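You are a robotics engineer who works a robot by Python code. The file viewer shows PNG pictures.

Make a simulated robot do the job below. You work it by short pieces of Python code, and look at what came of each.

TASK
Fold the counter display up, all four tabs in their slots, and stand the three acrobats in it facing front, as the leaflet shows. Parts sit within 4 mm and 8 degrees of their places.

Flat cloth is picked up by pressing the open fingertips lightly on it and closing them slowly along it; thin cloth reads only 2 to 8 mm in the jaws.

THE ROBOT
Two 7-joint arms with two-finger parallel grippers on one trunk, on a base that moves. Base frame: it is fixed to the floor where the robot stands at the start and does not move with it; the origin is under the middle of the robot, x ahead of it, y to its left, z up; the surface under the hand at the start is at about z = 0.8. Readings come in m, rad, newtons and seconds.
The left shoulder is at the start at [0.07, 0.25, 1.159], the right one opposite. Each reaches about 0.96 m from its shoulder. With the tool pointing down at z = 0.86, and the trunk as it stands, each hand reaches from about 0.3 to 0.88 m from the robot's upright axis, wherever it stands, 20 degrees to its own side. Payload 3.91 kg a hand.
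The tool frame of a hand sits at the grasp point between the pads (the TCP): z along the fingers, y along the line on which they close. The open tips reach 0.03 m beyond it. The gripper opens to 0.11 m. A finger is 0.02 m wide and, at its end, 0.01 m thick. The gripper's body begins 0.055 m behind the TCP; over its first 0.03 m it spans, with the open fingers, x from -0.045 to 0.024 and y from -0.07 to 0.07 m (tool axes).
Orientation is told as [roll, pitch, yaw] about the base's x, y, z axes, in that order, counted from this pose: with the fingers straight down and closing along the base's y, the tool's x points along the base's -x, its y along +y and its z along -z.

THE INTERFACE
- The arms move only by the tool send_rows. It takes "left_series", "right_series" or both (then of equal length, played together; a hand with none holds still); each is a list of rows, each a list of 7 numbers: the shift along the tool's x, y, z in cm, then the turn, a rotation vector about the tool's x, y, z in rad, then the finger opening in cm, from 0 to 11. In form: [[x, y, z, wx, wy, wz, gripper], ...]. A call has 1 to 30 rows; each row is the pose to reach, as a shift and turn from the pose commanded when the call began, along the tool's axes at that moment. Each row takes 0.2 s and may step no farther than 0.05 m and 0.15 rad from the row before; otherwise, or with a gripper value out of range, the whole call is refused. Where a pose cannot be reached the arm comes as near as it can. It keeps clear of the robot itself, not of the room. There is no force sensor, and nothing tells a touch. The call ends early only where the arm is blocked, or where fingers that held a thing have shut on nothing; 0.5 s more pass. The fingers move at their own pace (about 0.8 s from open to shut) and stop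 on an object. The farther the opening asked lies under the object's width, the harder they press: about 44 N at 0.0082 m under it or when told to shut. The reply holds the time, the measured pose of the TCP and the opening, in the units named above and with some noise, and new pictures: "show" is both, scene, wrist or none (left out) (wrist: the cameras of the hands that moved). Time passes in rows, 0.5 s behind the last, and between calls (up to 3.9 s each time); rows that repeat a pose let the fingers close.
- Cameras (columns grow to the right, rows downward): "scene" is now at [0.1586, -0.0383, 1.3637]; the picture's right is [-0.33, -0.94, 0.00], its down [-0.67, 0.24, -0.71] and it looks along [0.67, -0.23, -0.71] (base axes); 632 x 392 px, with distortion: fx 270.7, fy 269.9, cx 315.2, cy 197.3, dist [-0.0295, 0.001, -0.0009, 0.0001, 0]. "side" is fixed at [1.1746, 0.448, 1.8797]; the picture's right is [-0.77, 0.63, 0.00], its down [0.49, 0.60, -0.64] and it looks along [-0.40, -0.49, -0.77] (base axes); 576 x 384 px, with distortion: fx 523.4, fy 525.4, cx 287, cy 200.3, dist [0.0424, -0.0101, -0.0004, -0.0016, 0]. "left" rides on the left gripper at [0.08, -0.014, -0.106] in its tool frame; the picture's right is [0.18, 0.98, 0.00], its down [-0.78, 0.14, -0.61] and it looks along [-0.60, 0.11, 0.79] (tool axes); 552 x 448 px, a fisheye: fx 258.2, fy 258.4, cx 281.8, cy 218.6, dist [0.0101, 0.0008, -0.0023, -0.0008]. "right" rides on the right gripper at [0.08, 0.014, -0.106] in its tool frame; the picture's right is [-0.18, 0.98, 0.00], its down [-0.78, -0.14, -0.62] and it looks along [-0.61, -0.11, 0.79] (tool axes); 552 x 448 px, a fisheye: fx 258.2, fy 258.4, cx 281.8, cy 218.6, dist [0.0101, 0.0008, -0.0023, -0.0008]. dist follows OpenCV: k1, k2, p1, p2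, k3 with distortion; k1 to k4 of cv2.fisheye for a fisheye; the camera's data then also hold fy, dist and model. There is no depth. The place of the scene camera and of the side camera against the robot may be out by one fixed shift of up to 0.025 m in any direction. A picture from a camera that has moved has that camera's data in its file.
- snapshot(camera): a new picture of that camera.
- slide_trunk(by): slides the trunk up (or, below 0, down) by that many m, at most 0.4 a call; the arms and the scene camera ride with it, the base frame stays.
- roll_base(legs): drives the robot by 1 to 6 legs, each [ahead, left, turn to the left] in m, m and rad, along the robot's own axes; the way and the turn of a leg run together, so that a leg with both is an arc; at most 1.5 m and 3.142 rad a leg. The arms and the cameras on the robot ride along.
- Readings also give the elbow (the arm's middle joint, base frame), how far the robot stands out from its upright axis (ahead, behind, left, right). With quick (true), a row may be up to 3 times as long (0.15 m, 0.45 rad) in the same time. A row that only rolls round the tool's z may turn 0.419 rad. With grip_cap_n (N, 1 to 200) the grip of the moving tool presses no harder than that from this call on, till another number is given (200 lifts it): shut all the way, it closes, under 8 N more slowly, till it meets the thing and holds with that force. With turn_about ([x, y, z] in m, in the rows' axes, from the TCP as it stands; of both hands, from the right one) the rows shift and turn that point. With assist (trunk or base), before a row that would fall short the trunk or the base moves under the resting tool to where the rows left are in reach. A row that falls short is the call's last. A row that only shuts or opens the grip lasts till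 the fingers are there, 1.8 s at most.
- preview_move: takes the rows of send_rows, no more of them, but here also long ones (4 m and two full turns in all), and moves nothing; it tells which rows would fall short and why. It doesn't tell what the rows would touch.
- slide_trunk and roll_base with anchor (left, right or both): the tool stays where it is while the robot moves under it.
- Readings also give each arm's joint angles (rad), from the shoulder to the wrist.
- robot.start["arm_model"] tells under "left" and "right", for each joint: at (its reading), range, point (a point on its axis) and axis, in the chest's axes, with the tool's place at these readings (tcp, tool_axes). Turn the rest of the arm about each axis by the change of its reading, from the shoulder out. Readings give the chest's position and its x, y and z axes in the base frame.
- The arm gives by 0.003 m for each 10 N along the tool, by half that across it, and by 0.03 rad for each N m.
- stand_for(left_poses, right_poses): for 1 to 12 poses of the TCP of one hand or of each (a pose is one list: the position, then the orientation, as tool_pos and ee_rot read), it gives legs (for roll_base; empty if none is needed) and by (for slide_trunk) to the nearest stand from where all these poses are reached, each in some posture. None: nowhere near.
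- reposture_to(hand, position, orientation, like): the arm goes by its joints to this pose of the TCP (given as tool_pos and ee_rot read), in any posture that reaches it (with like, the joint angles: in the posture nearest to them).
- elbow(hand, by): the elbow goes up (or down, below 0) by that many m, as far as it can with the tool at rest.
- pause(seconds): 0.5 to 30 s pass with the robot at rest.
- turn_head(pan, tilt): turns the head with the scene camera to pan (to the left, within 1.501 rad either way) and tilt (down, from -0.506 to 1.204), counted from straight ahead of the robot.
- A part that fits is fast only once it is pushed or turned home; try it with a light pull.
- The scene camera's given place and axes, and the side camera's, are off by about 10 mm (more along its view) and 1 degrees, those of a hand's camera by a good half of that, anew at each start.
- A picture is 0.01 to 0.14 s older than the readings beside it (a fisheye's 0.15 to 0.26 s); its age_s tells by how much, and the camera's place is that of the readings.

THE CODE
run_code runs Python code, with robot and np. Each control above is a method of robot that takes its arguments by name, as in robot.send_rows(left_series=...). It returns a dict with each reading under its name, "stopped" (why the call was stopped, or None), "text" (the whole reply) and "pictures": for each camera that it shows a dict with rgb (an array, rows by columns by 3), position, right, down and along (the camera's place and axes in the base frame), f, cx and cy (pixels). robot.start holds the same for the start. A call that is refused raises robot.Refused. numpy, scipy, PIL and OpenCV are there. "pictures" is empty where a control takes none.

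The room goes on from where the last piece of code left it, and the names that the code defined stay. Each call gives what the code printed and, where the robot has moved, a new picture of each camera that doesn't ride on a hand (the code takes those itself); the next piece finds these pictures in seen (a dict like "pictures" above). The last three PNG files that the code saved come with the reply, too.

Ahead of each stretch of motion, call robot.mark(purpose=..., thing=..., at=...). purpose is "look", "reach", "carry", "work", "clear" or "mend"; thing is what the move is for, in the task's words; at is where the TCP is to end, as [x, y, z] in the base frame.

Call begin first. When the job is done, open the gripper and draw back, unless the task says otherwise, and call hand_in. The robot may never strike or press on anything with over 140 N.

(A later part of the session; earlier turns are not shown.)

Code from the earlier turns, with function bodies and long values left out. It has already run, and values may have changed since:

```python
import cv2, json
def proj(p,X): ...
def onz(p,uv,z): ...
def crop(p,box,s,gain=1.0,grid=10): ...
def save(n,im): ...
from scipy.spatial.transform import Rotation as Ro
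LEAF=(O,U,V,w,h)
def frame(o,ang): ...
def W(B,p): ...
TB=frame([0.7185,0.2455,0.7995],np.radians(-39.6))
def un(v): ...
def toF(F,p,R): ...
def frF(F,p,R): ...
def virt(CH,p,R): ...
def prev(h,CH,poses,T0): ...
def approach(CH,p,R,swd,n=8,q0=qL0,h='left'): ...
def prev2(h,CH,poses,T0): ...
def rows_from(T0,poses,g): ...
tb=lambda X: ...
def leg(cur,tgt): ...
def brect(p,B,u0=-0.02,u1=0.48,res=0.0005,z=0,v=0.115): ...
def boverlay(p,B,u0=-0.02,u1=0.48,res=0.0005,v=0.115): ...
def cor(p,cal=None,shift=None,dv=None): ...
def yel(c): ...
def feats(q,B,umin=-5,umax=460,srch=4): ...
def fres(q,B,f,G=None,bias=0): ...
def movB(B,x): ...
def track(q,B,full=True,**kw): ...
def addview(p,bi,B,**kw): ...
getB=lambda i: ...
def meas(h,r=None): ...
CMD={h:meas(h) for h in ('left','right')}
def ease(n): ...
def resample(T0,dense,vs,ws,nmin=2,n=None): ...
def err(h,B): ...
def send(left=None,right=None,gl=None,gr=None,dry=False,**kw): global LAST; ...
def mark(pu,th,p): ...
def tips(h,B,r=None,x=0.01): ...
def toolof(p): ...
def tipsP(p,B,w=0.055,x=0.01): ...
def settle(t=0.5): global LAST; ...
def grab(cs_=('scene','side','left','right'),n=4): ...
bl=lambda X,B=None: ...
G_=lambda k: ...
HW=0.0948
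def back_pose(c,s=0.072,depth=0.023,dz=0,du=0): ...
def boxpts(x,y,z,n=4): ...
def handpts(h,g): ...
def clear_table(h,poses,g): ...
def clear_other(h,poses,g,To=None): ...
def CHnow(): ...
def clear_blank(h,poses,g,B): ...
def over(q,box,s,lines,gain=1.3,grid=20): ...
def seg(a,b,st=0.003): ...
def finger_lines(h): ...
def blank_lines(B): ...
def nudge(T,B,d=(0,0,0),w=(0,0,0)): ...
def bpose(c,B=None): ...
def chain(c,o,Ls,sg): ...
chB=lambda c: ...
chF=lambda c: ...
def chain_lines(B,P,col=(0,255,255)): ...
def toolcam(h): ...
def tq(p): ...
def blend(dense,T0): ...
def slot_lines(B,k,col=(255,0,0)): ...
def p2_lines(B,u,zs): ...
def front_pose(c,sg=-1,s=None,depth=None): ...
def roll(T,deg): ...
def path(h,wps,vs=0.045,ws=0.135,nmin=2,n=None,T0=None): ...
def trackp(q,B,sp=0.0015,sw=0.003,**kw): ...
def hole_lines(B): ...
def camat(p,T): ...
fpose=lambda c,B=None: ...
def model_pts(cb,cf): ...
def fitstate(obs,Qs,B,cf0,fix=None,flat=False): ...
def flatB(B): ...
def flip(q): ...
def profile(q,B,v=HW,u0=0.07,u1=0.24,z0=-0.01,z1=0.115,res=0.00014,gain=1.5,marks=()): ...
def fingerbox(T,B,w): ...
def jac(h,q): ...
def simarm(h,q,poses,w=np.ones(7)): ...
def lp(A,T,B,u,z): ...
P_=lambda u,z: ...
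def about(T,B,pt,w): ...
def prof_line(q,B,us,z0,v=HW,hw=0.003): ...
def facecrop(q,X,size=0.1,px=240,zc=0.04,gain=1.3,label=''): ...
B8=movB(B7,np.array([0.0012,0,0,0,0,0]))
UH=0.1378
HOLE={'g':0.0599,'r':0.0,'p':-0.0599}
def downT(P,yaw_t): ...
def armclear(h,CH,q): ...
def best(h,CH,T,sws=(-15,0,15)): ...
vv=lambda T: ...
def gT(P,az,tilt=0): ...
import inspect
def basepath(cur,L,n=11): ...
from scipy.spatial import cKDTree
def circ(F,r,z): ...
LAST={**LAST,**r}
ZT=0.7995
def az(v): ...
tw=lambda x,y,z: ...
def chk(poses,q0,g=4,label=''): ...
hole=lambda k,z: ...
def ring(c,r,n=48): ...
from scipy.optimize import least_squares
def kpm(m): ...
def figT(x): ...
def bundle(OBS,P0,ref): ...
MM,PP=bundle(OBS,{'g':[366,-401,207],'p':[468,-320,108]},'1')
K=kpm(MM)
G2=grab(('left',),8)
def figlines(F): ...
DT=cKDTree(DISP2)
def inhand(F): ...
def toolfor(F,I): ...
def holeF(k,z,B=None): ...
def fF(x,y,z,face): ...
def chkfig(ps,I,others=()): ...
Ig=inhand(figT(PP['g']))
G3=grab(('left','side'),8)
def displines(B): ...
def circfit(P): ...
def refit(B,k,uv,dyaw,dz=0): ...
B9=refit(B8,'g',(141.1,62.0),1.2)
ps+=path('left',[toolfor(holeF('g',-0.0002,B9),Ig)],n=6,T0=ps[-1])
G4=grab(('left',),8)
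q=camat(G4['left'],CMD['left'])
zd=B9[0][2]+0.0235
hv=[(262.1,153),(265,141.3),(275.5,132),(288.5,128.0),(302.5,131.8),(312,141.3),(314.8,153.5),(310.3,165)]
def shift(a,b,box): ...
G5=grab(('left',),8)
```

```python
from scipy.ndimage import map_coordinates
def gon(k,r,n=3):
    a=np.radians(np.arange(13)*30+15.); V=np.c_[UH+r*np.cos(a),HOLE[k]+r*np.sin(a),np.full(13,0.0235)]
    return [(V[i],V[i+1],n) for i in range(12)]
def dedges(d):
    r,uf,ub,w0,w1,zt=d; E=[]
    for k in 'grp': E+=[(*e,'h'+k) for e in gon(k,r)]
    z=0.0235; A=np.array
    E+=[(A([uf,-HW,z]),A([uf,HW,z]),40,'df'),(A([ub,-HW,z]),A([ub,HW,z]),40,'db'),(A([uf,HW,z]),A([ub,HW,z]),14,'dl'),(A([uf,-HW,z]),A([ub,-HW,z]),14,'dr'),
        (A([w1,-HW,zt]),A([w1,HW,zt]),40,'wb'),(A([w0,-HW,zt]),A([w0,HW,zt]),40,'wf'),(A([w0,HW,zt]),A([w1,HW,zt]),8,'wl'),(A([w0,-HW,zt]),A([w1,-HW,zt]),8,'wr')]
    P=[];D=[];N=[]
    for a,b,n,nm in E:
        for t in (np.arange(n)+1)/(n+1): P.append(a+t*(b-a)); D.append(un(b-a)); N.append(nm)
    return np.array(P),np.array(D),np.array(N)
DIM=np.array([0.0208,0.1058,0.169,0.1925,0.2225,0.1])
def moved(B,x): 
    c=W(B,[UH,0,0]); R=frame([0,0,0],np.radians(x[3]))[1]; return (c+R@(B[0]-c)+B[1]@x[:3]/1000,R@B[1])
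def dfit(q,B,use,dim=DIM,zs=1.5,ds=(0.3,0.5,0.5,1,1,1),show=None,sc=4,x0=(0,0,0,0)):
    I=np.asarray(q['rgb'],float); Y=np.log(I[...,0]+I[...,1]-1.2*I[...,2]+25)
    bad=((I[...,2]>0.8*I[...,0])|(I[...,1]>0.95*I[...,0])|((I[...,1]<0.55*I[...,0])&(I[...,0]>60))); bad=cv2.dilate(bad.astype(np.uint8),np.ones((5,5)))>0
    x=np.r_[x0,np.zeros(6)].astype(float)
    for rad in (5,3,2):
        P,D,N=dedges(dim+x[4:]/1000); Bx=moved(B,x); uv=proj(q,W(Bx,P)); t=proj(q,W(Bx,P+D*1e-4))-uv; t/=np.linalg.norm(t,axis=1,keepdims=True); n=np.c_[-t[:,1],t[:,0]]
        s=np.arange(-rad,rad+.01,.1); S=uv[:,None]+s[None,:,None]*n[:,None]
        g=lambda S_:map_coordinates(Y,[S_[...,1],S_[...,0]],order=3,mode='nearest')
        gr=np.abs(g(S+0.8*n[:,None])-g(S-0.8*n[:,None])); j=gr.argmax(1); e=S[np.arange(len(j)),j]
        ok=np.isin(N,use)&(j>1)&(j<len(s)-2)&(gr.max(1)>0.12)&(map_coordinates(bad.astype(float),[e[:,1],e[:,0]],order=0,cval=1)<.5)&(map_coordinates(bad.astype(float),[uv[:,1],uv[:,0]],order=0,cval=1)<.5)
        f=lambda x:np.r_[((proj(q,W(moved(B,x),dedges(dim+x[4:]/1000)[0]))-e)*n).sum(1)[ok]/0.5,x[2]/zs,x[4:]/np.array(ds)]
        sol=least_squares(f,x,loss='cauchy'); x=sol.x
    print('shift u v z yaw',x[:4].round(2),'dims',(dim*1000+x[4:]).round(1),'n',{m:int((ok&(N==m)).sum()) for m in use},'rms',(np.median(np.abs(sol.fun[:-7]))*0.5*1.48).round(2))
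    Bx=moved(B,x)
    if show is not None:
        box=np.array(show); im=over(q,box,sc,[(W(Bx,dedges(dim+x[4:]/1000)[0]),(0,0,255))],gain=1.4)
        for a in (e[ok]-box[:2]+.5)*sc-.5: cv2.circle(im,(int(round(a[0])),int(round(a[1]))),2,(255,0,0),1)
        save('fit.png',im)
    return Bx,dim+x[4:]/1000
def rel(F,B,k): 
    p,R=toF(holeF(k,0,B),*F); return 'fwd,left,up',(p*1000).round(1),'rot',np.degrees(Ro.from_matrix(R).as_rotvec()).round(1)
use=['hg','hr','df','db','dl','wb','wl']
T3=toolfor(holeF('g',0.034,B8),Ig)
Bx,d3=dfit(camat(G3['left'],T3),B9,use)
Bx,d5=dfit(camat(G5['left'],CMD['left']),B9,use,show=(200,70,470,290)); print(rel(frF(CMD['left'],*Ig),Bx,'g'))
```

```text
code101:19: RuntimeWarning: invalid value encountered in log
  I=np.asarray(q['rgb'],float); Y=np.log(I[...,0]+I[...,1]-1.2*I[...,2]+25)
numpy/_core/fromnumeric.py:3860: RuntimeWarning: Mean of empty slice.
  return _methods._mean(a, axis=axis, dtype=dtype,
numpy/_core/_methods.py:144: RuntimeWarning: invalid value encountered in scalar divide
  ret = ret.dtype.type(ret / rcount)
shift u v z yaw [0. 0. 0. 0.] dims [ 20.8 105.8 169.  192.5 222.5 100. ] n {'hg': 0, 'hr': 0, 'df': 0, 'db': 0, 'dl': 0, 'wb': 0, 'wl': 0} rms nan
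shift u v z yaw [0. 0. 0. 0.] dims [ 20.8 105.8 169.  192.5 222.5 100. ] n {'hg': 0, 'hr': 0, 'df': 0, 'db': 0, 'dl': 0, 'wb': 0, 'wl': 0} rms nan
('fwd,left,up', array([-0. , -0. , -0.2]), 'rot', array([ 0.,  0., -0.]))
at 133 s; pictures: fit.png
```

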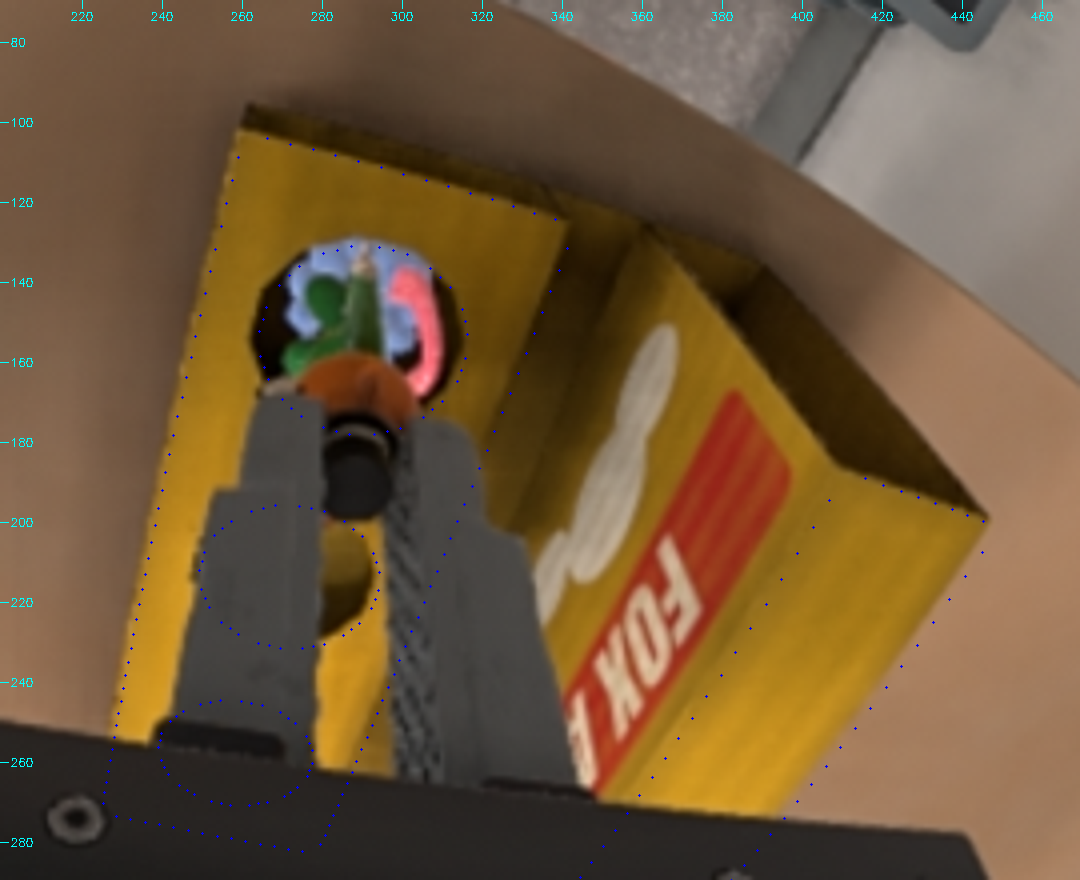

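```python
src=inspect.getsource(dfit).replace("Y=np.log(I[...,0]+I[...,1]-1.2*I[...,2]+25)","Y=(I[...,0]+I[...,1]-2*I[...,2])/120").replace("ok=np.isin(N,use)&","ok=np.isin(N,use)&(uv[:,1]<ymax(uv[:,0]))&")
ymax=lambda x:np.interp(x,[130,200,300,440],[232,238,250,272])
exec(src)
Bx3,d3=dfit(camat(G3['left'],T3),B9,use)
Bx,d5=dfit(camat(G5['left'],CMD['left']),B9,use,show=(200,70,470,290)); print(rel(frF(CMD['left'],*Ig),Bx,'g'))
```

```text
shift u v z yaw [ 0.06  0.26  0.51 -0.05] dims [ 20.8 105.8 169.2 192.5 222.  101.1] n {'hg': 19, 'hr': 4, 'df': 37, 'db': 18, 'dl': 14, 'wb': 19, 'wl': 8} rms 0.15
shift u v z yaw [-1.42  0.21 -1.35 -0.08] dims [ 20.8 105.9 169.3 192.5 222.3 100.6] n {'hg': 13, 'hr': 8, 'df': 30, 'db': 9, 'dl': 14, 'wb': 12, 'wl': 8} rms 0.16
('fwd,left,up', array([-1.3,  0.2,  1.2]), 'rot', array([0. , 0. , 0.1]))
at 133 s; pictures: fit.png
```

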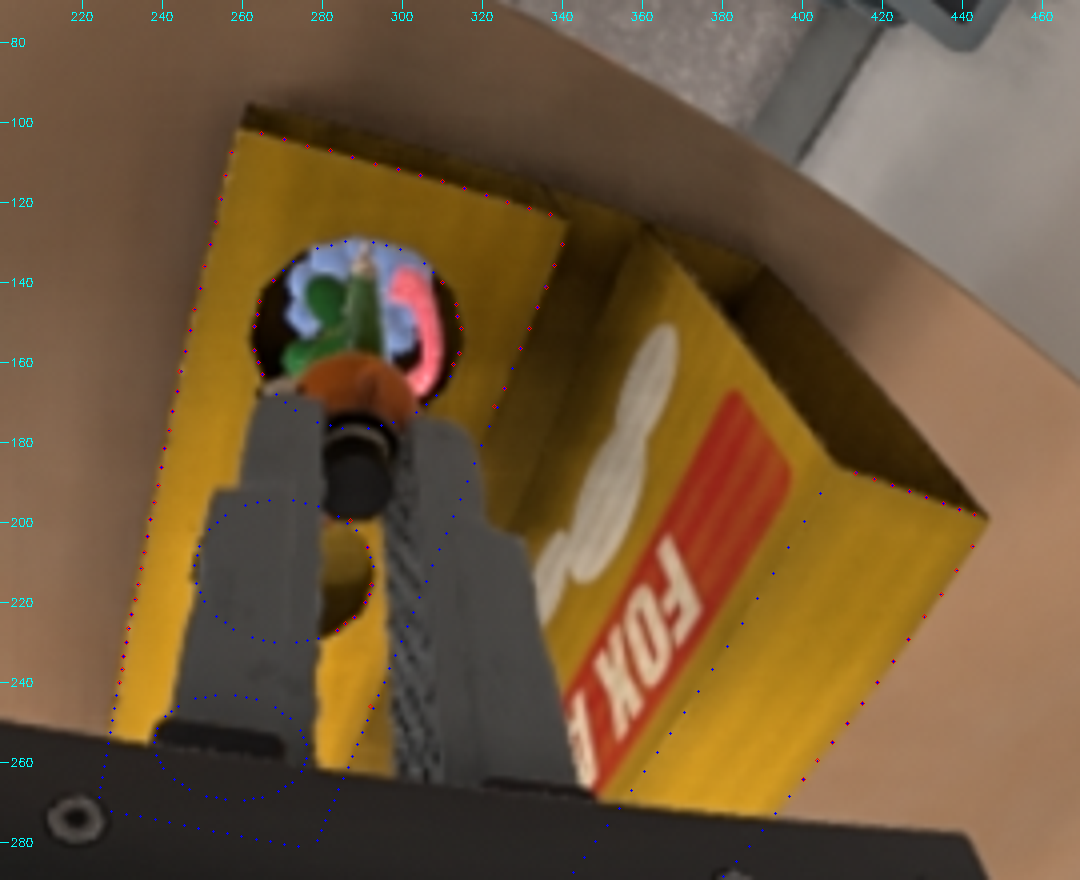

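```python
Bg=Bx; DIM=np.array([0.0208,0.1059,0.1692,0.1925,0.2222,0.1008])
Tset=nudge(CMD['left'],B9,(-0.0011,0,-0.0005))
cazg=az(Tset[1][:,0]); print(cazg)
tipg=W(Tset,[0,0,0.03])
PR=(0.4105,-0.6085)
q0=LAST['left_joint angles']
LT2=cKDTree(np.vstack([LEAF[0]+a*LEAF[1]+b*LEAF[2] for a in np.linspace(0,LEAF[3],60) for b in np.linspace(0,LEAF[4],40)]))
for caz,tl in ((145,0),(160,0),(200,0),(160,8),(160,-8)):
    wp=[gT(tipg+[0,0,0.05],cazg),gT(tw(0.20,-0.11,0.14),cazg+8),gT(tw(0.39,-0.30,0.16),130),gT(tw(0.415,-0.48,0.15),(130+caz)/2+5,tl/2),gT(tw(*PR,0.10),caz,tl)]
    ps=path('left',wp,T0=Tset); q1=chk(ps,q0,3.5,label='%d %d'%(caz,tl))
    q2=chk(path('left',[gT(tw(*PR,0.07),caz,tl)],T0=ps[-1]),q1,3.5)
    print([round(armclear('left',CHnow(),q_),3) for q_ in simarm('left',q0,ps)])
```

```text
103.79129987112624
145 0 23 rows margin 0.20 leaflet 0.049 display 0.021 wall 0.073 arm-leaflet 0.093 elbow Xmax 0.24 wrist Xmax 0.42 q [ 0.94  0.06 -1.07  0.88  0.82 -1.47  0.47] elb [ 0.22 -0.29  0.37]
 2 rows margin 0.43 leaflet 0.072 display 0.361 wall 0.080 arm-leaflet 0.078 elbow Xmax 0.22 wrist Xmax 0.41 q [ 0.92  0.03 -1.08  0.8   0.81 -1.41  0.44] elb [ 0.22 -0.3   0.36]
[np.float64(0.369), np.float64(0.374), np.float64(0.38), np.float64(0.367), np.float64(0.346), np.float64(0.323), np.float64(0.299), np.float64(0.278), np.float64(0.259), np.float64(0.243), np.float64(0.229), np.float64(0.215), np.float64(0.197), np.float64(0.183), np.float64(0.17), np.float64(0.157), np.float64(0.146), np.float64(0.133), np.float64(0.12), np.float64(0.109), np.float64(0.101), np.float64(0.095), np.float64(0.093)]
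160 0 23 rows margin 0.20 leaflet 0.043 display 0.021 wall 0.075 arm-leaflet 0.090 elbow Xmax 0.24 wrist Xmax 0.42 q [ 0.92  0.05 -1.03  0.88  0.78 -1.49  0.72] elb [ 0.22 -0.29  0.37]
 2 rows margin 0.42 leaflet 0.072 display 0.373 wall 0.082 arm-leaflet 0.075 elbow Xmax 0.22 wrist Xmax 0.41 q [ 0.91  0.02 -1.04  0.8   0.77 -1.42  0.69] elb [ 0.21 -0.3   0.36]
[np.float64(0.369), np.float64(0.374), np.float64(0.38), np.float64(0.367), np.float64(0.346), np.float64(0.323), np.float64(0.299), np.float64(0.278), np.float64(0.259), np.float64(0.243), np.float64(0.229), np.float64(0.215), np.float64(0.197), np.float64(0.183), np.float64(0.169), np.float64(0.157), np.float64(0.144), np.float64(0.131), np.float64(0.117), np.float64(0.105), np.float64(0.097), np.float64(0.092), np.float64(0.09)]
200 0 26 rows margin 0.20 leaflet 0.039 display 0.021 wall 0.079 arm-leaflet 0.081 elbow Xmax 0.23 wrist Xmax 0.42 q [ 0.88  0.02 -0.93  0.88  0.68 -1.52  1.38] elb [ 0.21 -0.3   0.35]
 2 rows margin 0.40 leaflet 0.089 display 0.370 wall 0.082 arm-leaflet 0.068 elbow Xmax 0.21 wrist Xmax 0.41 q [ 0.87 -0.   -0.93  0.8   0.67 -1.45  1.35] elb [ 0.2  -0.31  0.35]
[np.float64(0.369), np.float64(0.373), np.float64(0.379), np.float64(0.37), np.float64(0.352), np.float64(0.33), np.float64(0.307), np.float64(0.285), np.float64(0.265), np.float64(0.248), np.float64(0.233), np.float64(0.221), np.float64(0.206), np.float64(0.192), np.float64(0.181), np.float64(0.17), np.float64(0.159), np.float64(0.147), np.float64(0.136), np.float64(0.124), np.float64(0.112), np.float64(0.1), np.float64(0.092), np.float64(0.085), np.float64(0.082), np.float64(0.081)]
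160 8 23 rows margin 0.20 leaflet 0.037 display 0.021 wall 0.082 arm-leaflet 0.076 elbow Xmax 0.23 wrist Xmax 0.40 q [ 0.87  0.11 -1.05  1.04  0.67 -1.43  0.8 ] elb [ 0.22 -0.27  0.35]
 2 rows margin 0.49 leaflet 0.050 display 0.364 wall 0.094 arm-leaflet 0.060 elbow Xmax 0.21 wrist Xmax 0.38 q [ 0.85  0.08 -1.06  0.97  0.66 -1.36  0.78] elb [ 0.21 -0.28  0.34]
[np.float64(0.369), np.float64(0.374), np.float64(0.38), np.float64(0.367), np.float64(0.346), np.float64(0.323), np.float64(0.3), np.float64(0.278), np.float64(0.259), np.float64(0.243), np.float64(0.229), np.float64(0.215), np.float64(0.197), np.float64(0.182), np.float64(0.167), np.float64(0.153), np.float64(0.14), np.float64(0.125), np.float64(0.11), np.float64(0.096), np.float64(0.086), np.float64(0.079), np.float64(0.076)]
160 -8 23 rows margin 0.20 leaflet 0.051 display 0.021 wall 0.051 arm-leaflet 0.105 elbow Xmax 0.24 wrist Xmax 0.44 q [ 0.99 -0.03 -1.02  0.67  0.88 -1.53  0.61] elb [ 0.22 -0.33  0.39]
 2 rows margin 0.33 leaflet 0.090 display 0.383 wall 0.051 arm-leaflet 0.095 elbow Xmax 0.22 wrist Xmax 0.44 q [ 0.98 -0.07 -1.03  0.55  0.87 -1.46  0.56] elb [ 0.21 -0.34  0.39]
[np.float64(0.369), np.float64(0.374), np.float64(0.38), np.float64(0.367), np.float64(0.346), np.float64(0.323), np.float64(0.299), np.float64(0.277), np.float64(0.258), np.float64(0.242), np.float64(0.228), np.float64(0.214), np.float64(0.197), np.float64(0.184), np.float64(0.172), np.float64(0.16), np.float64(0.148), np.float64(0.136), np.float64(0.123), np.float64(0.113), np.float64(0.107), np.float64(0.105), np.float64(0.107)]
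at 133 s; pictures: none, as the robot has not moved
```

```python
mark('carry','green acrobat',Tset[0])
send(left=[Tset],gl=[0])
mark('clear','green acrobat',gT(tipg+[0,0,0.05],cazg)[0])
send(left=[Tset],gl=[3.2])
G6=grab(('left',),8); T6=CMD['left']
q=camat(G6['left'],T6)
Bg,d6=dfit(q,B9,use,DIM,x0=(-1,0,-1,0)); print(rel(frF(T6,*Ig),Bg,'g'))
save('z.png',over(q,np.array([245,115,330,210]),10,figlines(frF(T6,*Ig)),gain=1.8,grid=5))
```

```text
left 1 rows; err [-1.  -0.7  1.4] [-0.0026 -0.0043 -0.0018] open 0.0115 q [0.122, 1.52, -1.236, 2.204, 0.653, -0.805, 0.113] elbow [0.07 0.19 0.56]
t 133.8 stopped None chest z 1.3972 {"left joints allow a turn about the tool's z of": [3.142, -2.793]}
left 1 rows; err [-2.1 -1.4 -0.8] [-0.0008 -0.0021 -0.0018] open 0.0322 q [0.12, 1.517, -1.237, 2.201, 0.648, -0.805, 0.117] elbow [0.08 0.19 0.56]
t 134.4 stopped None chest z 1.3971 {"left joints allow a turn about the tool's z of": [3.142, -2.793]}
left defl [0.6873 0.2267 1.5974 0.0009 0.0016 0.0031]
shift u v z yaw [-0.87  0.27  0.51 -0.21] dims [ 20.8 105.7 169.  192.5 222.5 100. ] n {'hg': 12, 'hr': 21, 'df': 11, 'db': 16, 'dl': 14, 'wb': 11, 'wl': 8} rms 0.16
('fwd,left,up', array([ 0.4,  0.3, -1.2]), 'rot', array([0. , 0. , 0.2]))
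at 134 s; pictures: scene, side, z.png
```

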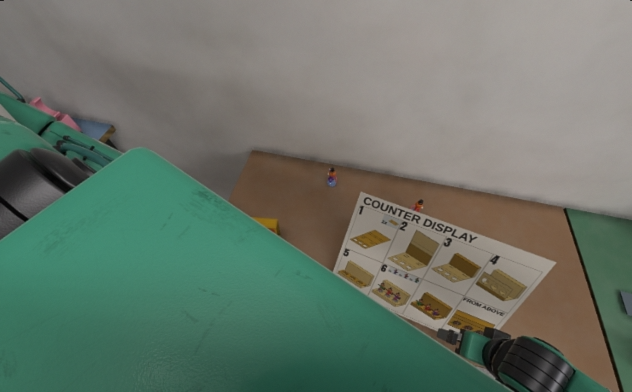

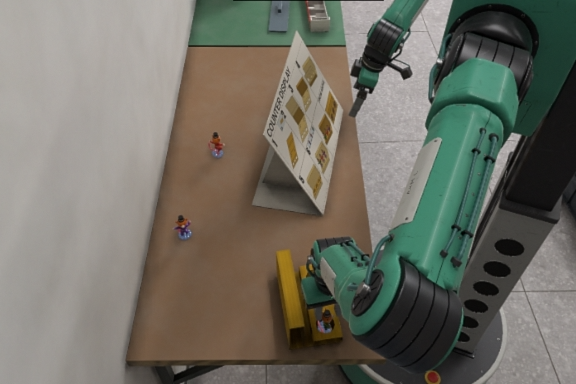

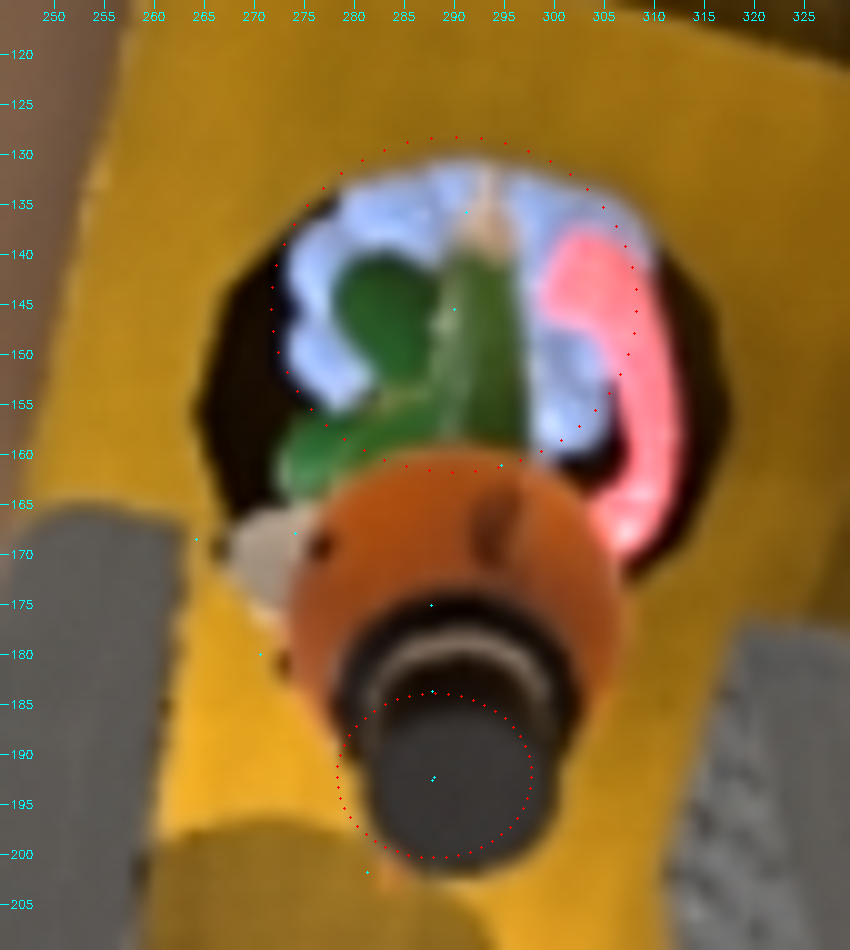

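```python
def ffit(obs,F0_,free=(1,1,0,0,0,1)):
    fr=np.array(free,bool)
    def mk(x):
        y=np.zeros(6); y[fr]=x; return frF(F0_,y[:3]/1000,Ro.from_rotvec(np.radians(y[3:])).as_matrix())
    f=lambda x:np.concatenate([(proj(q,W(mk(x),K[n]))-uv)/(0.7 if n in('base','lh','lear','rear') else 0.35) for q,ob in obs for n,uv in ob.items()])
    s=least_squares(f,np.zeros(fr.sum()),loss='soft_l1'); print('d',s.x.round(2),'sd',np.sqrt(np.diag(np.linalg.inv(s.jac.T@s.jac))).round(2),{n:(proj(q,W(mk(s.x),K[n]))-uv).round(1).tolist() for q,ob in obs for n,uv in ob.items()}); return mk(s.x)
ob6=dict(hat=(290.8,194.0),nose=(266.7,169.5),reye=(276.7,169.2),leye=(273.2,181),rh=(293.3,137.3),lear=(283.3,202.8),brim=(290.3,185),head=(290.1,175.8))
Fg=ffit([(q,ob6)],holeF('g',0,Bg)); print(rel(Fg,Bg,'g'))
```

```text
d [-1.21  0.07  0.35] sd [0.1  0.16 0.67] {'hat': [-0.0, -0.3], 'nose': [-0.2, 0.1], 'reye': [-0.2, -0.1], 'leye': [-0.2, 0.2], 'rh': [0.4, -0.5], 'lear': [0.5, 0.4], 'brim': [0.2, -0.0], 'head': [0.0, 0.5]}
('fwd,left,up', array([-1.2,  0.1,  0. ]), 'rot', array([0. , 0. , 0.3]))
at 134 s; pictures: none, as the robot has not moved
```

```python
caz,tl=145,-4
wp=[gT(tipg+[0,0,0.035],cazg),gT(tipg+[0,0,0.065]+TB[1]@[0.01,-0.005,0],cazg+1),gT(tw(0.20,-0.11,0.15),cazg+8),gT(tw(0.39,-0.30,0.16),130),gT(tw(0.412,-0.48,0.15),140,tl/2),gT(tw(*PR,0.10),caz,tl)]
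ps=path('left',wp); chk(ps,LAST['left_joint angles'],4)
print([int(DT.query(W(T,handpts('left',3.2)))[0].min()*1000) for T in ps])
mark('reach','red acrobat',gT(tw(*PR,0.07),caz,tl)[0])
send(left=ps,gl=list(np.interp(np.arange(len(ps)),[0,9,10,30],[3.2,3.2,4,4])))
settle()
R1=grab(('left','scene','side'),8); TR1=CMD['left']
q=camat(R1['left'],TR1)
Fr0=fF(0.412,-0.6065,0,235)
save('l.png',crop(q,(0,0,552,448),2,1.2,50))
save('z.png',over(q,np.array([250,105,330,195]),11,figlines(Fr0),gain=1.6,grid=5))
```

```text
23 rows margin 0.18 leaflet 0.052 display 0.018 wall 0.065 arm-leaflet 0.100 elbow Xmax 0.24 wrist Xmax 0.42 q [ 0.97  0.02 -1.07  0.78  0.85 -1.51  0.42] elb [ 0.22 -0.31  0.38]
[22, 28, 31, 38, 42, 45, 48, 50, 63, 85, 116, 152, 184, 216, 235, 259, 285, 309, 329, 345, 359, 370, 378]
left 23 rows; err [-1.5 -1.8  1.1] [-0.0005 -0.002  -0.0041] open 0.0406 q [0.962, 0.038, -1.08, 0.831, 0.857, -1.515, 0.445] elbow [ 0.23 -0.31  0.38]
t 139.5 stopped None chest z 1.3971 {"left joints allow a turn about the tool's z of": [3.491, -2.793]}
 settled left [-2.1 -2.5 -1. ] [-0.0012 -0.0027 -0.0031] 0.0406
 settled right [-0.5 -2.1  0.4] [ 0.0018 -0.0006  0.0005] 0.11
left defl [ 0.2873  1.5257 -0.3312 -0.0012  0.0031  0.0032]
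at 140 s; pictures: scene, side, l.png, z.png
```

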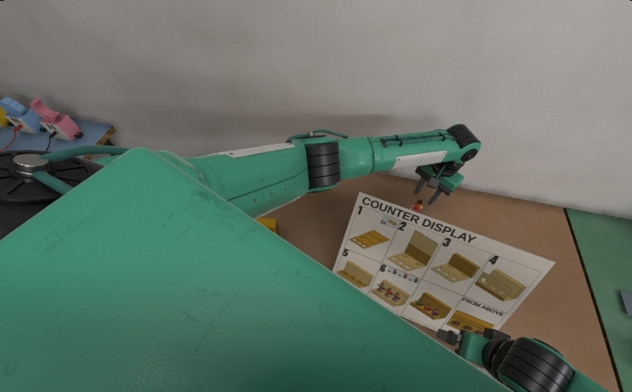

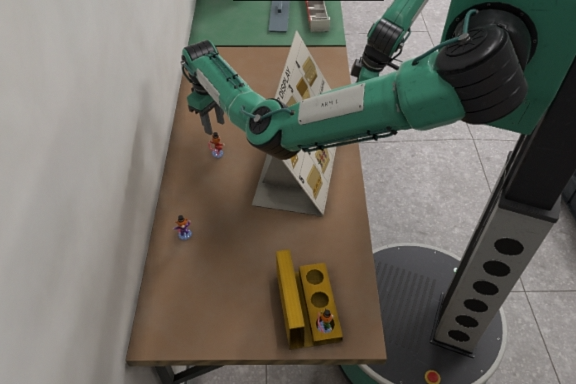

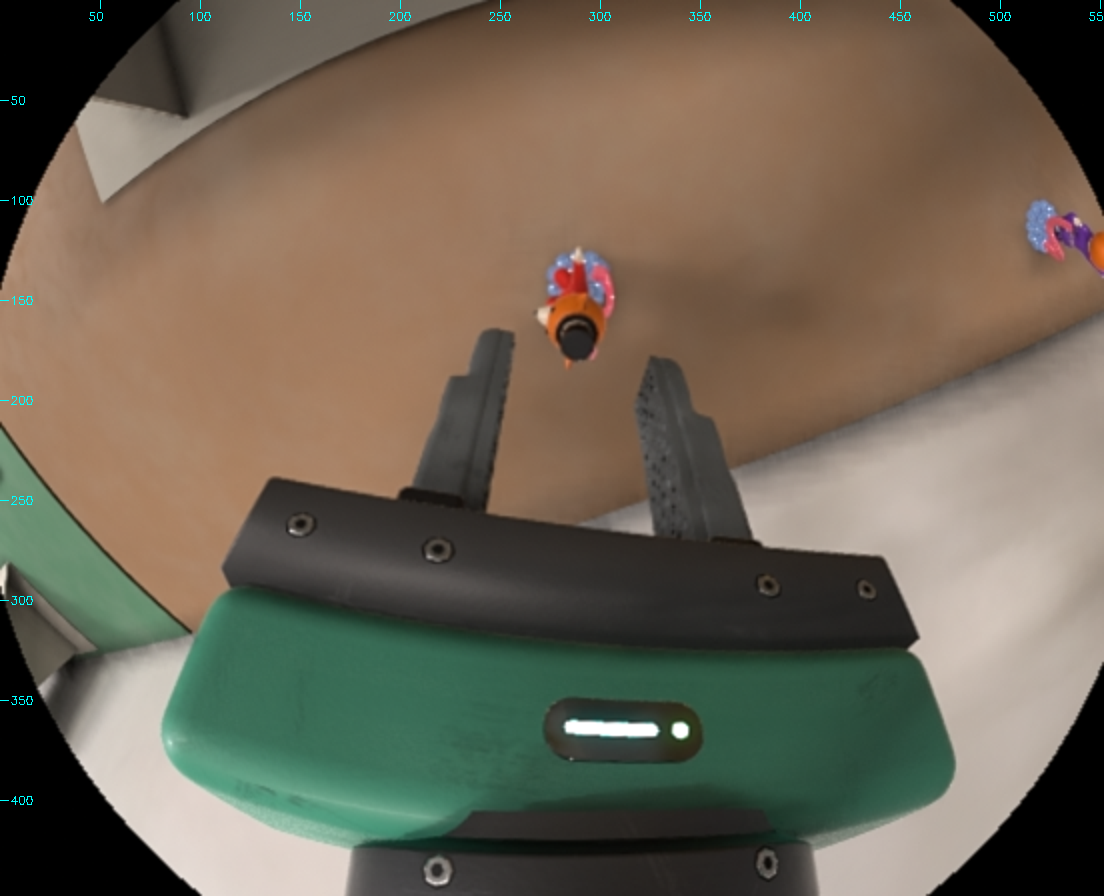

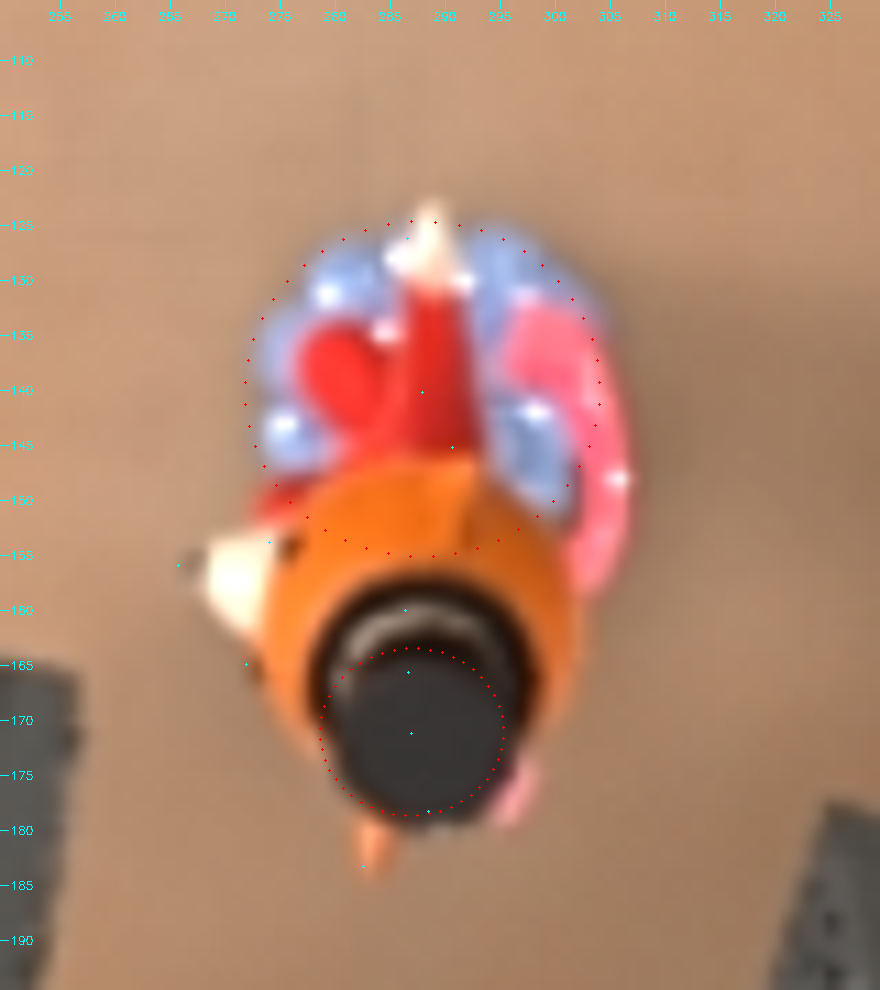

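```python
obr=dict(hat=(288.2,172.0),nose=(267.2,155.9),reye=(276,154.2),leye=(272.8,165.4),rh=(288.7,127.3),lear=(283.3,184),brim=(288.1,166.7),head=(288,160.7),base=(288.8,140.2))
Fr=ffit([(q,obr)],Fr0); Frz=ffit([(q,obr)],Fr0,(1,1,1,0,0,1))
print(tb(Fr[0]),az(Fr[1][:,0]),tb(W(Fr,K['hat'])))
Hr=W(Fr,K['hat']); Tr=gT([Hr[0],Hr[1],ZT+0.0707],145,-4)
ps=path('left',[Tr],n=4); chk(ps,LAST['left_joint angles'],3)
```

```text
d [-1.11  0.57 -1.83] sd [0.12 0.15 0.61] {'hat': [0.2, 0.0], 'nose': [-0.0, 0.2], 'reye': [-0.4, 0.1], 'leye': [0.3, -0.1], 'rh': [0.2, -0.2], 'lear': [-0.1, -0.1], 'brim': [-0.1, -0.2], 'head': [-0.3, 0.1], 'base': [0.2, 0.7]}
d [-1.13  0.67 -0.27 -1.83] sd [0.18 0.66 1.68 0.61] {'hat': [0.2, 0.0], 'nose': [0.0, 0.2], 'reye': [-0.4, 0.1], 'leye': [0.3, -0.1], 'rh': [0.2, -0.2], 'lear': [-0.1, -0.1], 'brim': [-0.1, -0.3], 'head': [-0.3, 0.1], 'base': [0.2, 0.7]}
[ 0.4131 -0.6059  0.    ] 233.17196100236401 [ 0.4115 -0.608   0.0781]
 4 rows margin 0.40 leaflet 0.080 display 0.369 wall 0.064 arm-leaflet 0.087 elbow Xmax 0.23 wrist Xmax 0.42 q [ 0.95 -0.   -1.09  0.71  0.85 -1.44  0.4 ] elb [ 0.22 -0.32  0.37]
at 140 s; pictures: none, as the robot has not moved
```

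```python
mark('reach','red acrobat',Tr[0])
send(left=ps+[Tr,Tr],gl=[3.6,3.0,2.4,2.4,2.4,0],grip_cap_n=15)
R2=grab(('left',),8)
q=camat(R2['left'],CMD['left'])
save('z.png',over(q,np.array([245,115,330,210]),10,figlines(Fr),gain=1.6,grid=5))
```

```text
left 6 rows; err [-1.5 -1.7 -0.5] [-0.0042  0.0014  0.0013] open 0.0113 q [0.955, 0.014, -1.11, 0.737, 0.874, -1.44, 0.415] elbow [ 0.22 -0.31  0.37]
t 143.1 stopped None chest z 1.3973 {"left joints allow a turn about the tool's z of": [3.491, -2.793]}
left defl [-0.1477  1.0999  0.5276 -0.0013  0.0013  0.0027]
at 143 s; pictures: scene, side, z.png
```

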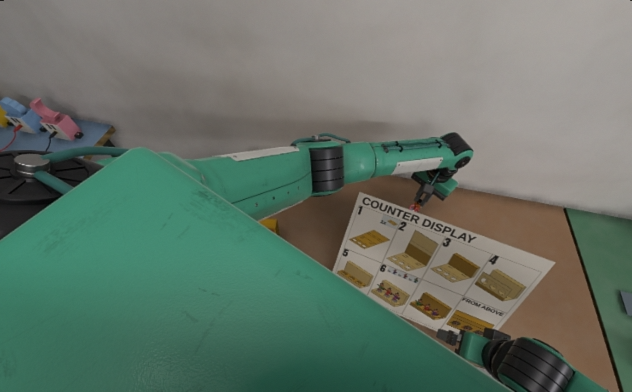

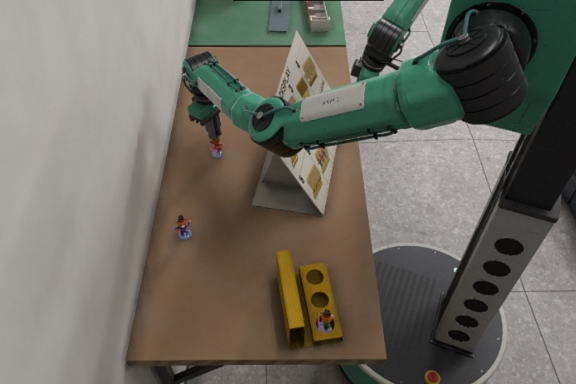

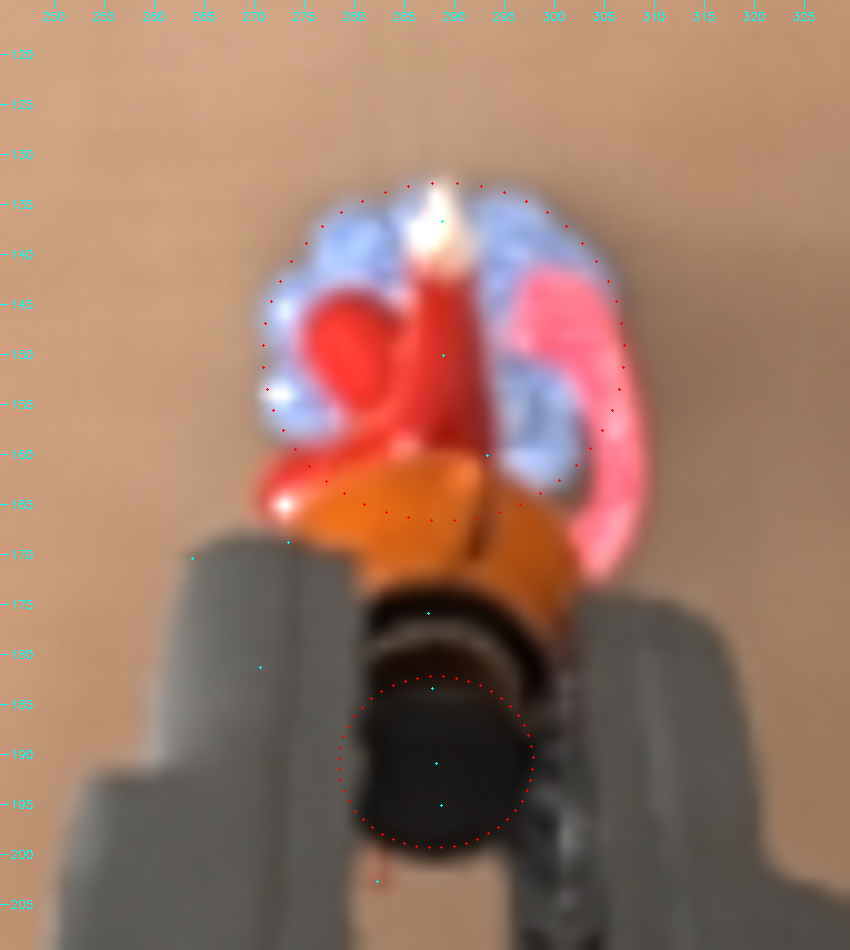

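```python
Ir=inhand(Fr)
wps=[fF(0.413,-0.598,0.028,233),fF(0.408,-0.52,0.06,228),fF(0.39,-0.41,0.07,220),fF(0.35,-0.325,0.065,212),fF(0.27,-0.283,0.06,204),fF(0.18,-0.268,0.058,196),fF(0.137,-0.20,0.053,191),holeF('r',0.034,Bg)]
ps=path('left',[toolfor(F,Ir) for F in wps],vs=0.037)
chk(ps,LAST['left_joint angles'],1.2); chkfig(ps,Ir,[figT(PP['p']),Fg])
send(left=ps,dry=True)
```

```text
25 rows margin 0.17 leaflet 0.041 display 0.037 wall 0.064 arm-leaflet 0.092 elbow Xmax 0.25 wrist Xmax 0.42 q [ 0.31  1.41 -1.25  2.3   0.74 -1.13  0.09] elb [0.09 0.17 0.52]
fig-display [406, 403, 393, 376, 355, 331, 304, 274, 244, 212, 178, 143, 107, 74, 48, 39, 32, 27, 28, 27, 24, 20, 16, 12, 10]
fig-leaflet [154, 154, 151, 147, 141, 134, 124, 113, 102, 94, 91, 92, 93, 95, 102, 98, 93, 109, 133, 158, 182, 201, 218, 230, 238]
hand-leaflet [80, 80, 78, 74, 69, 61, 52, 42, 48, 55, 43, 46, 41, 51, 59, 61, 75, 98, 124, 149, 171, 190, 205, 217, 224]
other 0.06407763240366295 0.10226777187008843
other 0.01690693264355013 0.0513609560024701
every row is in reach
at 143 s; pictures: scene, side
```

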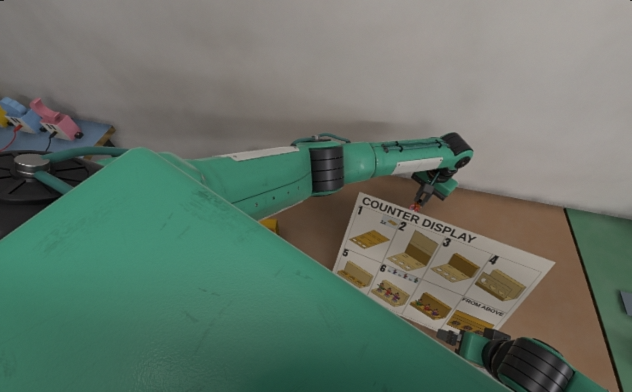

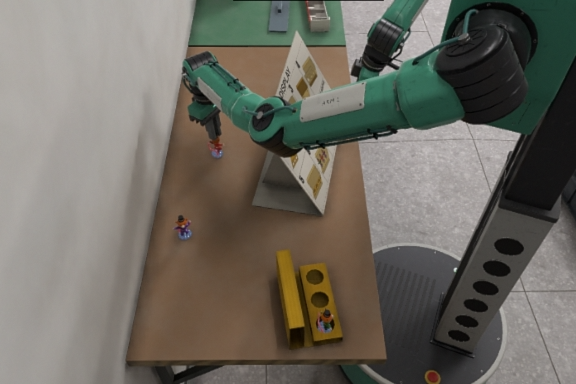

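```python
mark('carry','red acrobat',toolfor(holeF('r',0,Bg),Ir)[0])
send(left=ps)
settle()
R3=grab(('left','side'),8); TR3=CMD['left']
q=camat(R3['left'],TR3)
useR=['hg','hr','hp','df','db','dl','wb','wl']
Br,d_=dfit(q,Bg,useR,DIM,show=(200,10,480,290)); print(rel(frF(TR3,*Ir),Br,'r'))
for box in ((275,140,305,158),(283,170,296,183)): print(shift(R2['left'],R3['left'],box))
save('z.png',over(q,np.array([245,55,345,210]),6,figlines(frF(TR3,*Ir))+figlines(holeF('g',0,Br)),gain=1.6,grid=10))
```

```text
left 25 rows; err [-1.6 -1.2 -0.3] [-0.002   0.0039  0.003 ] open 0.0113 q [0.284, 1.408, -1.23, 2.309, 0.737, -1.129, 0.094] elbow [0.09 0.17 0.52]
t 149.2 stopped None chest z 1.3982 {"left joints allow a turn about the tool's z of": [3.142, -2.967]}
 settled left [-1.3 -0.9 -0.4] [-0.002   0.0039  0.003 ] 0.0113
 settled right [ 0.1 -2.3  0.2] [0. 0. 0.] 0.11
left defl [0.8032 0.8585 1.1199 0.0015 0.0015 0.0003]
shift u v z yaw [ 0.05  0.47  0.15 -0.24] dims [ 20.7 106.1 169.4 192.5 221.9 100.6] n {'hg': 27, 'hr': 19, 'hp': 5, 'df': 40, 'db': 25, 'dl': 14, 'wb': 31, 'wl': 0} rms 0.15
('fwd,left,up', array([ 0. ,  0.5, 33.9]), 'rot', array([ 0. , -0. ,  0.2]))
(array([-0.13,  0.49]), 0.938)
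(array([ 0.02, -0.07]), 0.963)
at 150 s; pictures: scene, side, fit.png, z.png
```

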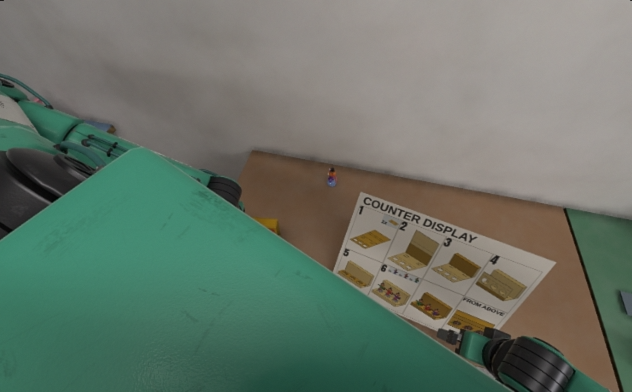

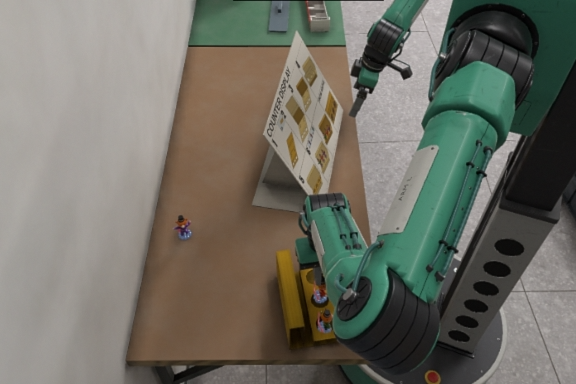

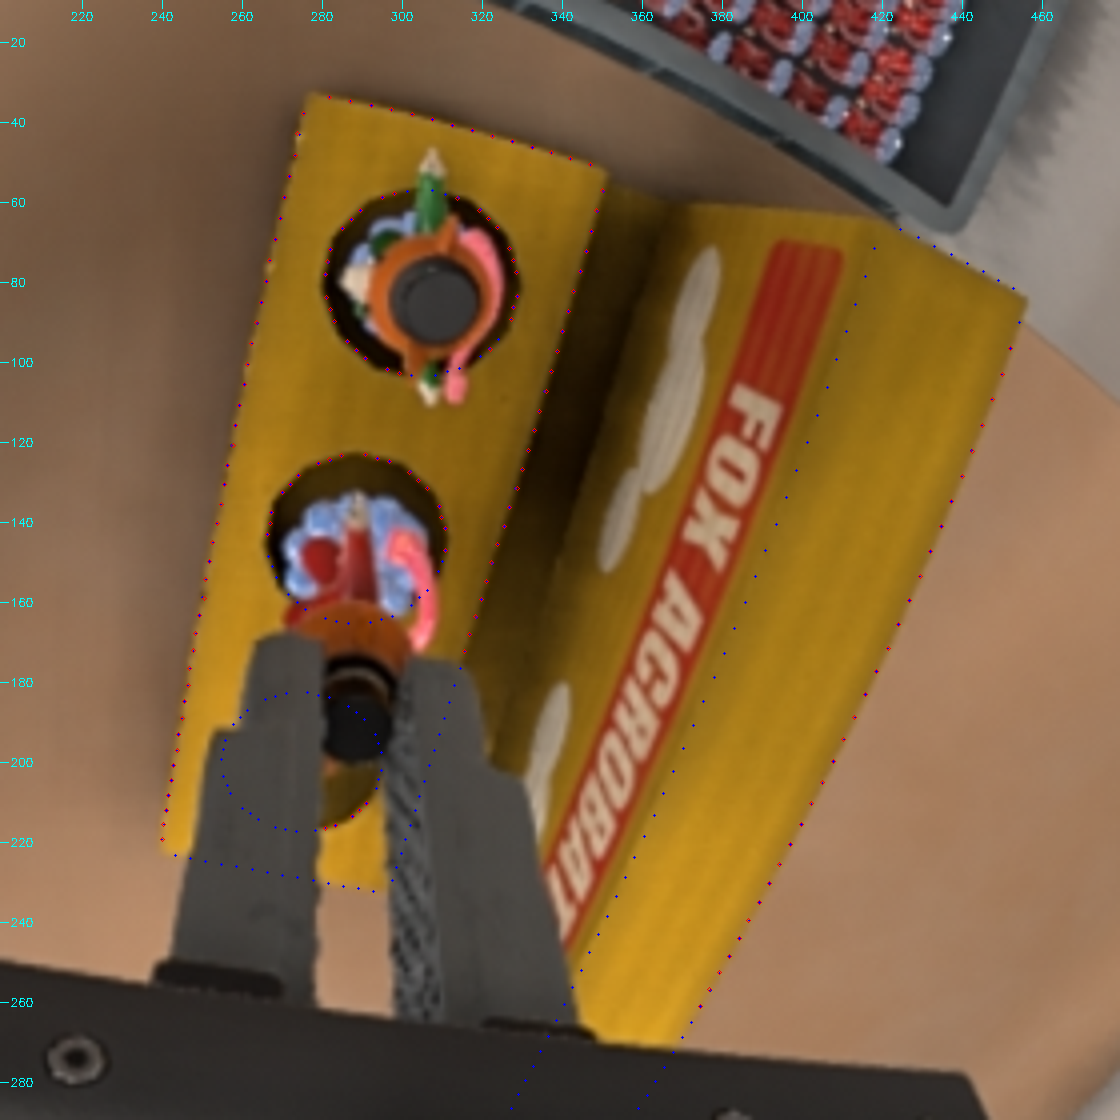

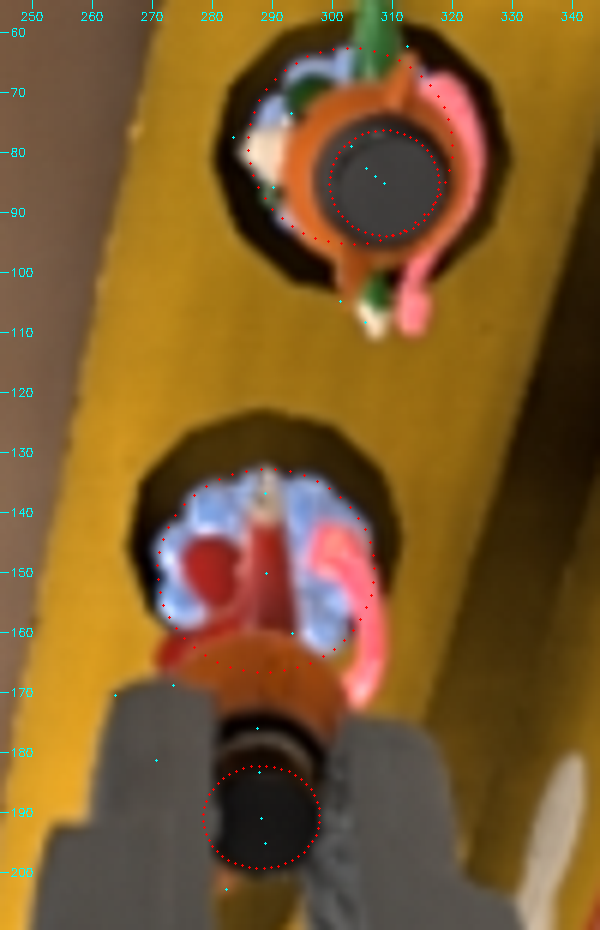

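```python
Tsr=nudge(toolfor(holeF('r',0.0002,Br),Ir),Br,(-0.0006,0.0003,0))
mark('carry','red acrobat',Tsr[0])
send(left=path('left',[Tsr],n=7)+[Tsr,Tsr])
R4=grab(('left',),8)
q=camat(R4['left'],CMD['left'])
Br4,d_=dfit(q,Br,useR,DIM,show=(200,10,480,290)); print(rel(frF(CMD['left'],*Ir),Br4,'r'))
for box in ((275,140,305,158),(283,170,296,183)): print(shift(R3['left'],R4['left'],box))
```

```text
left 9 rows; err [-0.7 -2.   0. ] [0.0002 0.     0.0039] open 0.0113 q [0.255, 1.351, -1.25, 2.232, 0.682, -1.098, 0.091] elbow [0.09 0.17 0.5 ]
t 151.5 stopped None chest z 1.3982 {"left joints allow a turn about the tool's z of": [3.142, -2.967]}
left defl [2.219  2.1185 1.149  0.0024 0.0015 0.0043]
shift u v z yaw [-0.06  0.36 -0.33  0.13] dims [ 20.8 106.1 169.5 192.5 221.8 100.5] n {'hg': 28, 'hr': 13, 'hp': 8, 'df': 40, 'db': 22, 'dl': 14, 'wb': 25, 'wl': 0} rms 0.15
('fwd,left,up', array([0.5, 0.1, 0.5]), 'rot', array([ 0. , -0. , -0.1]))
(array([-0.14, -0.4 ]), 0.988)
(array([0.12, 0.1 ]), 0.99)
at 152 s; pictures: scene, side, fit.png
```

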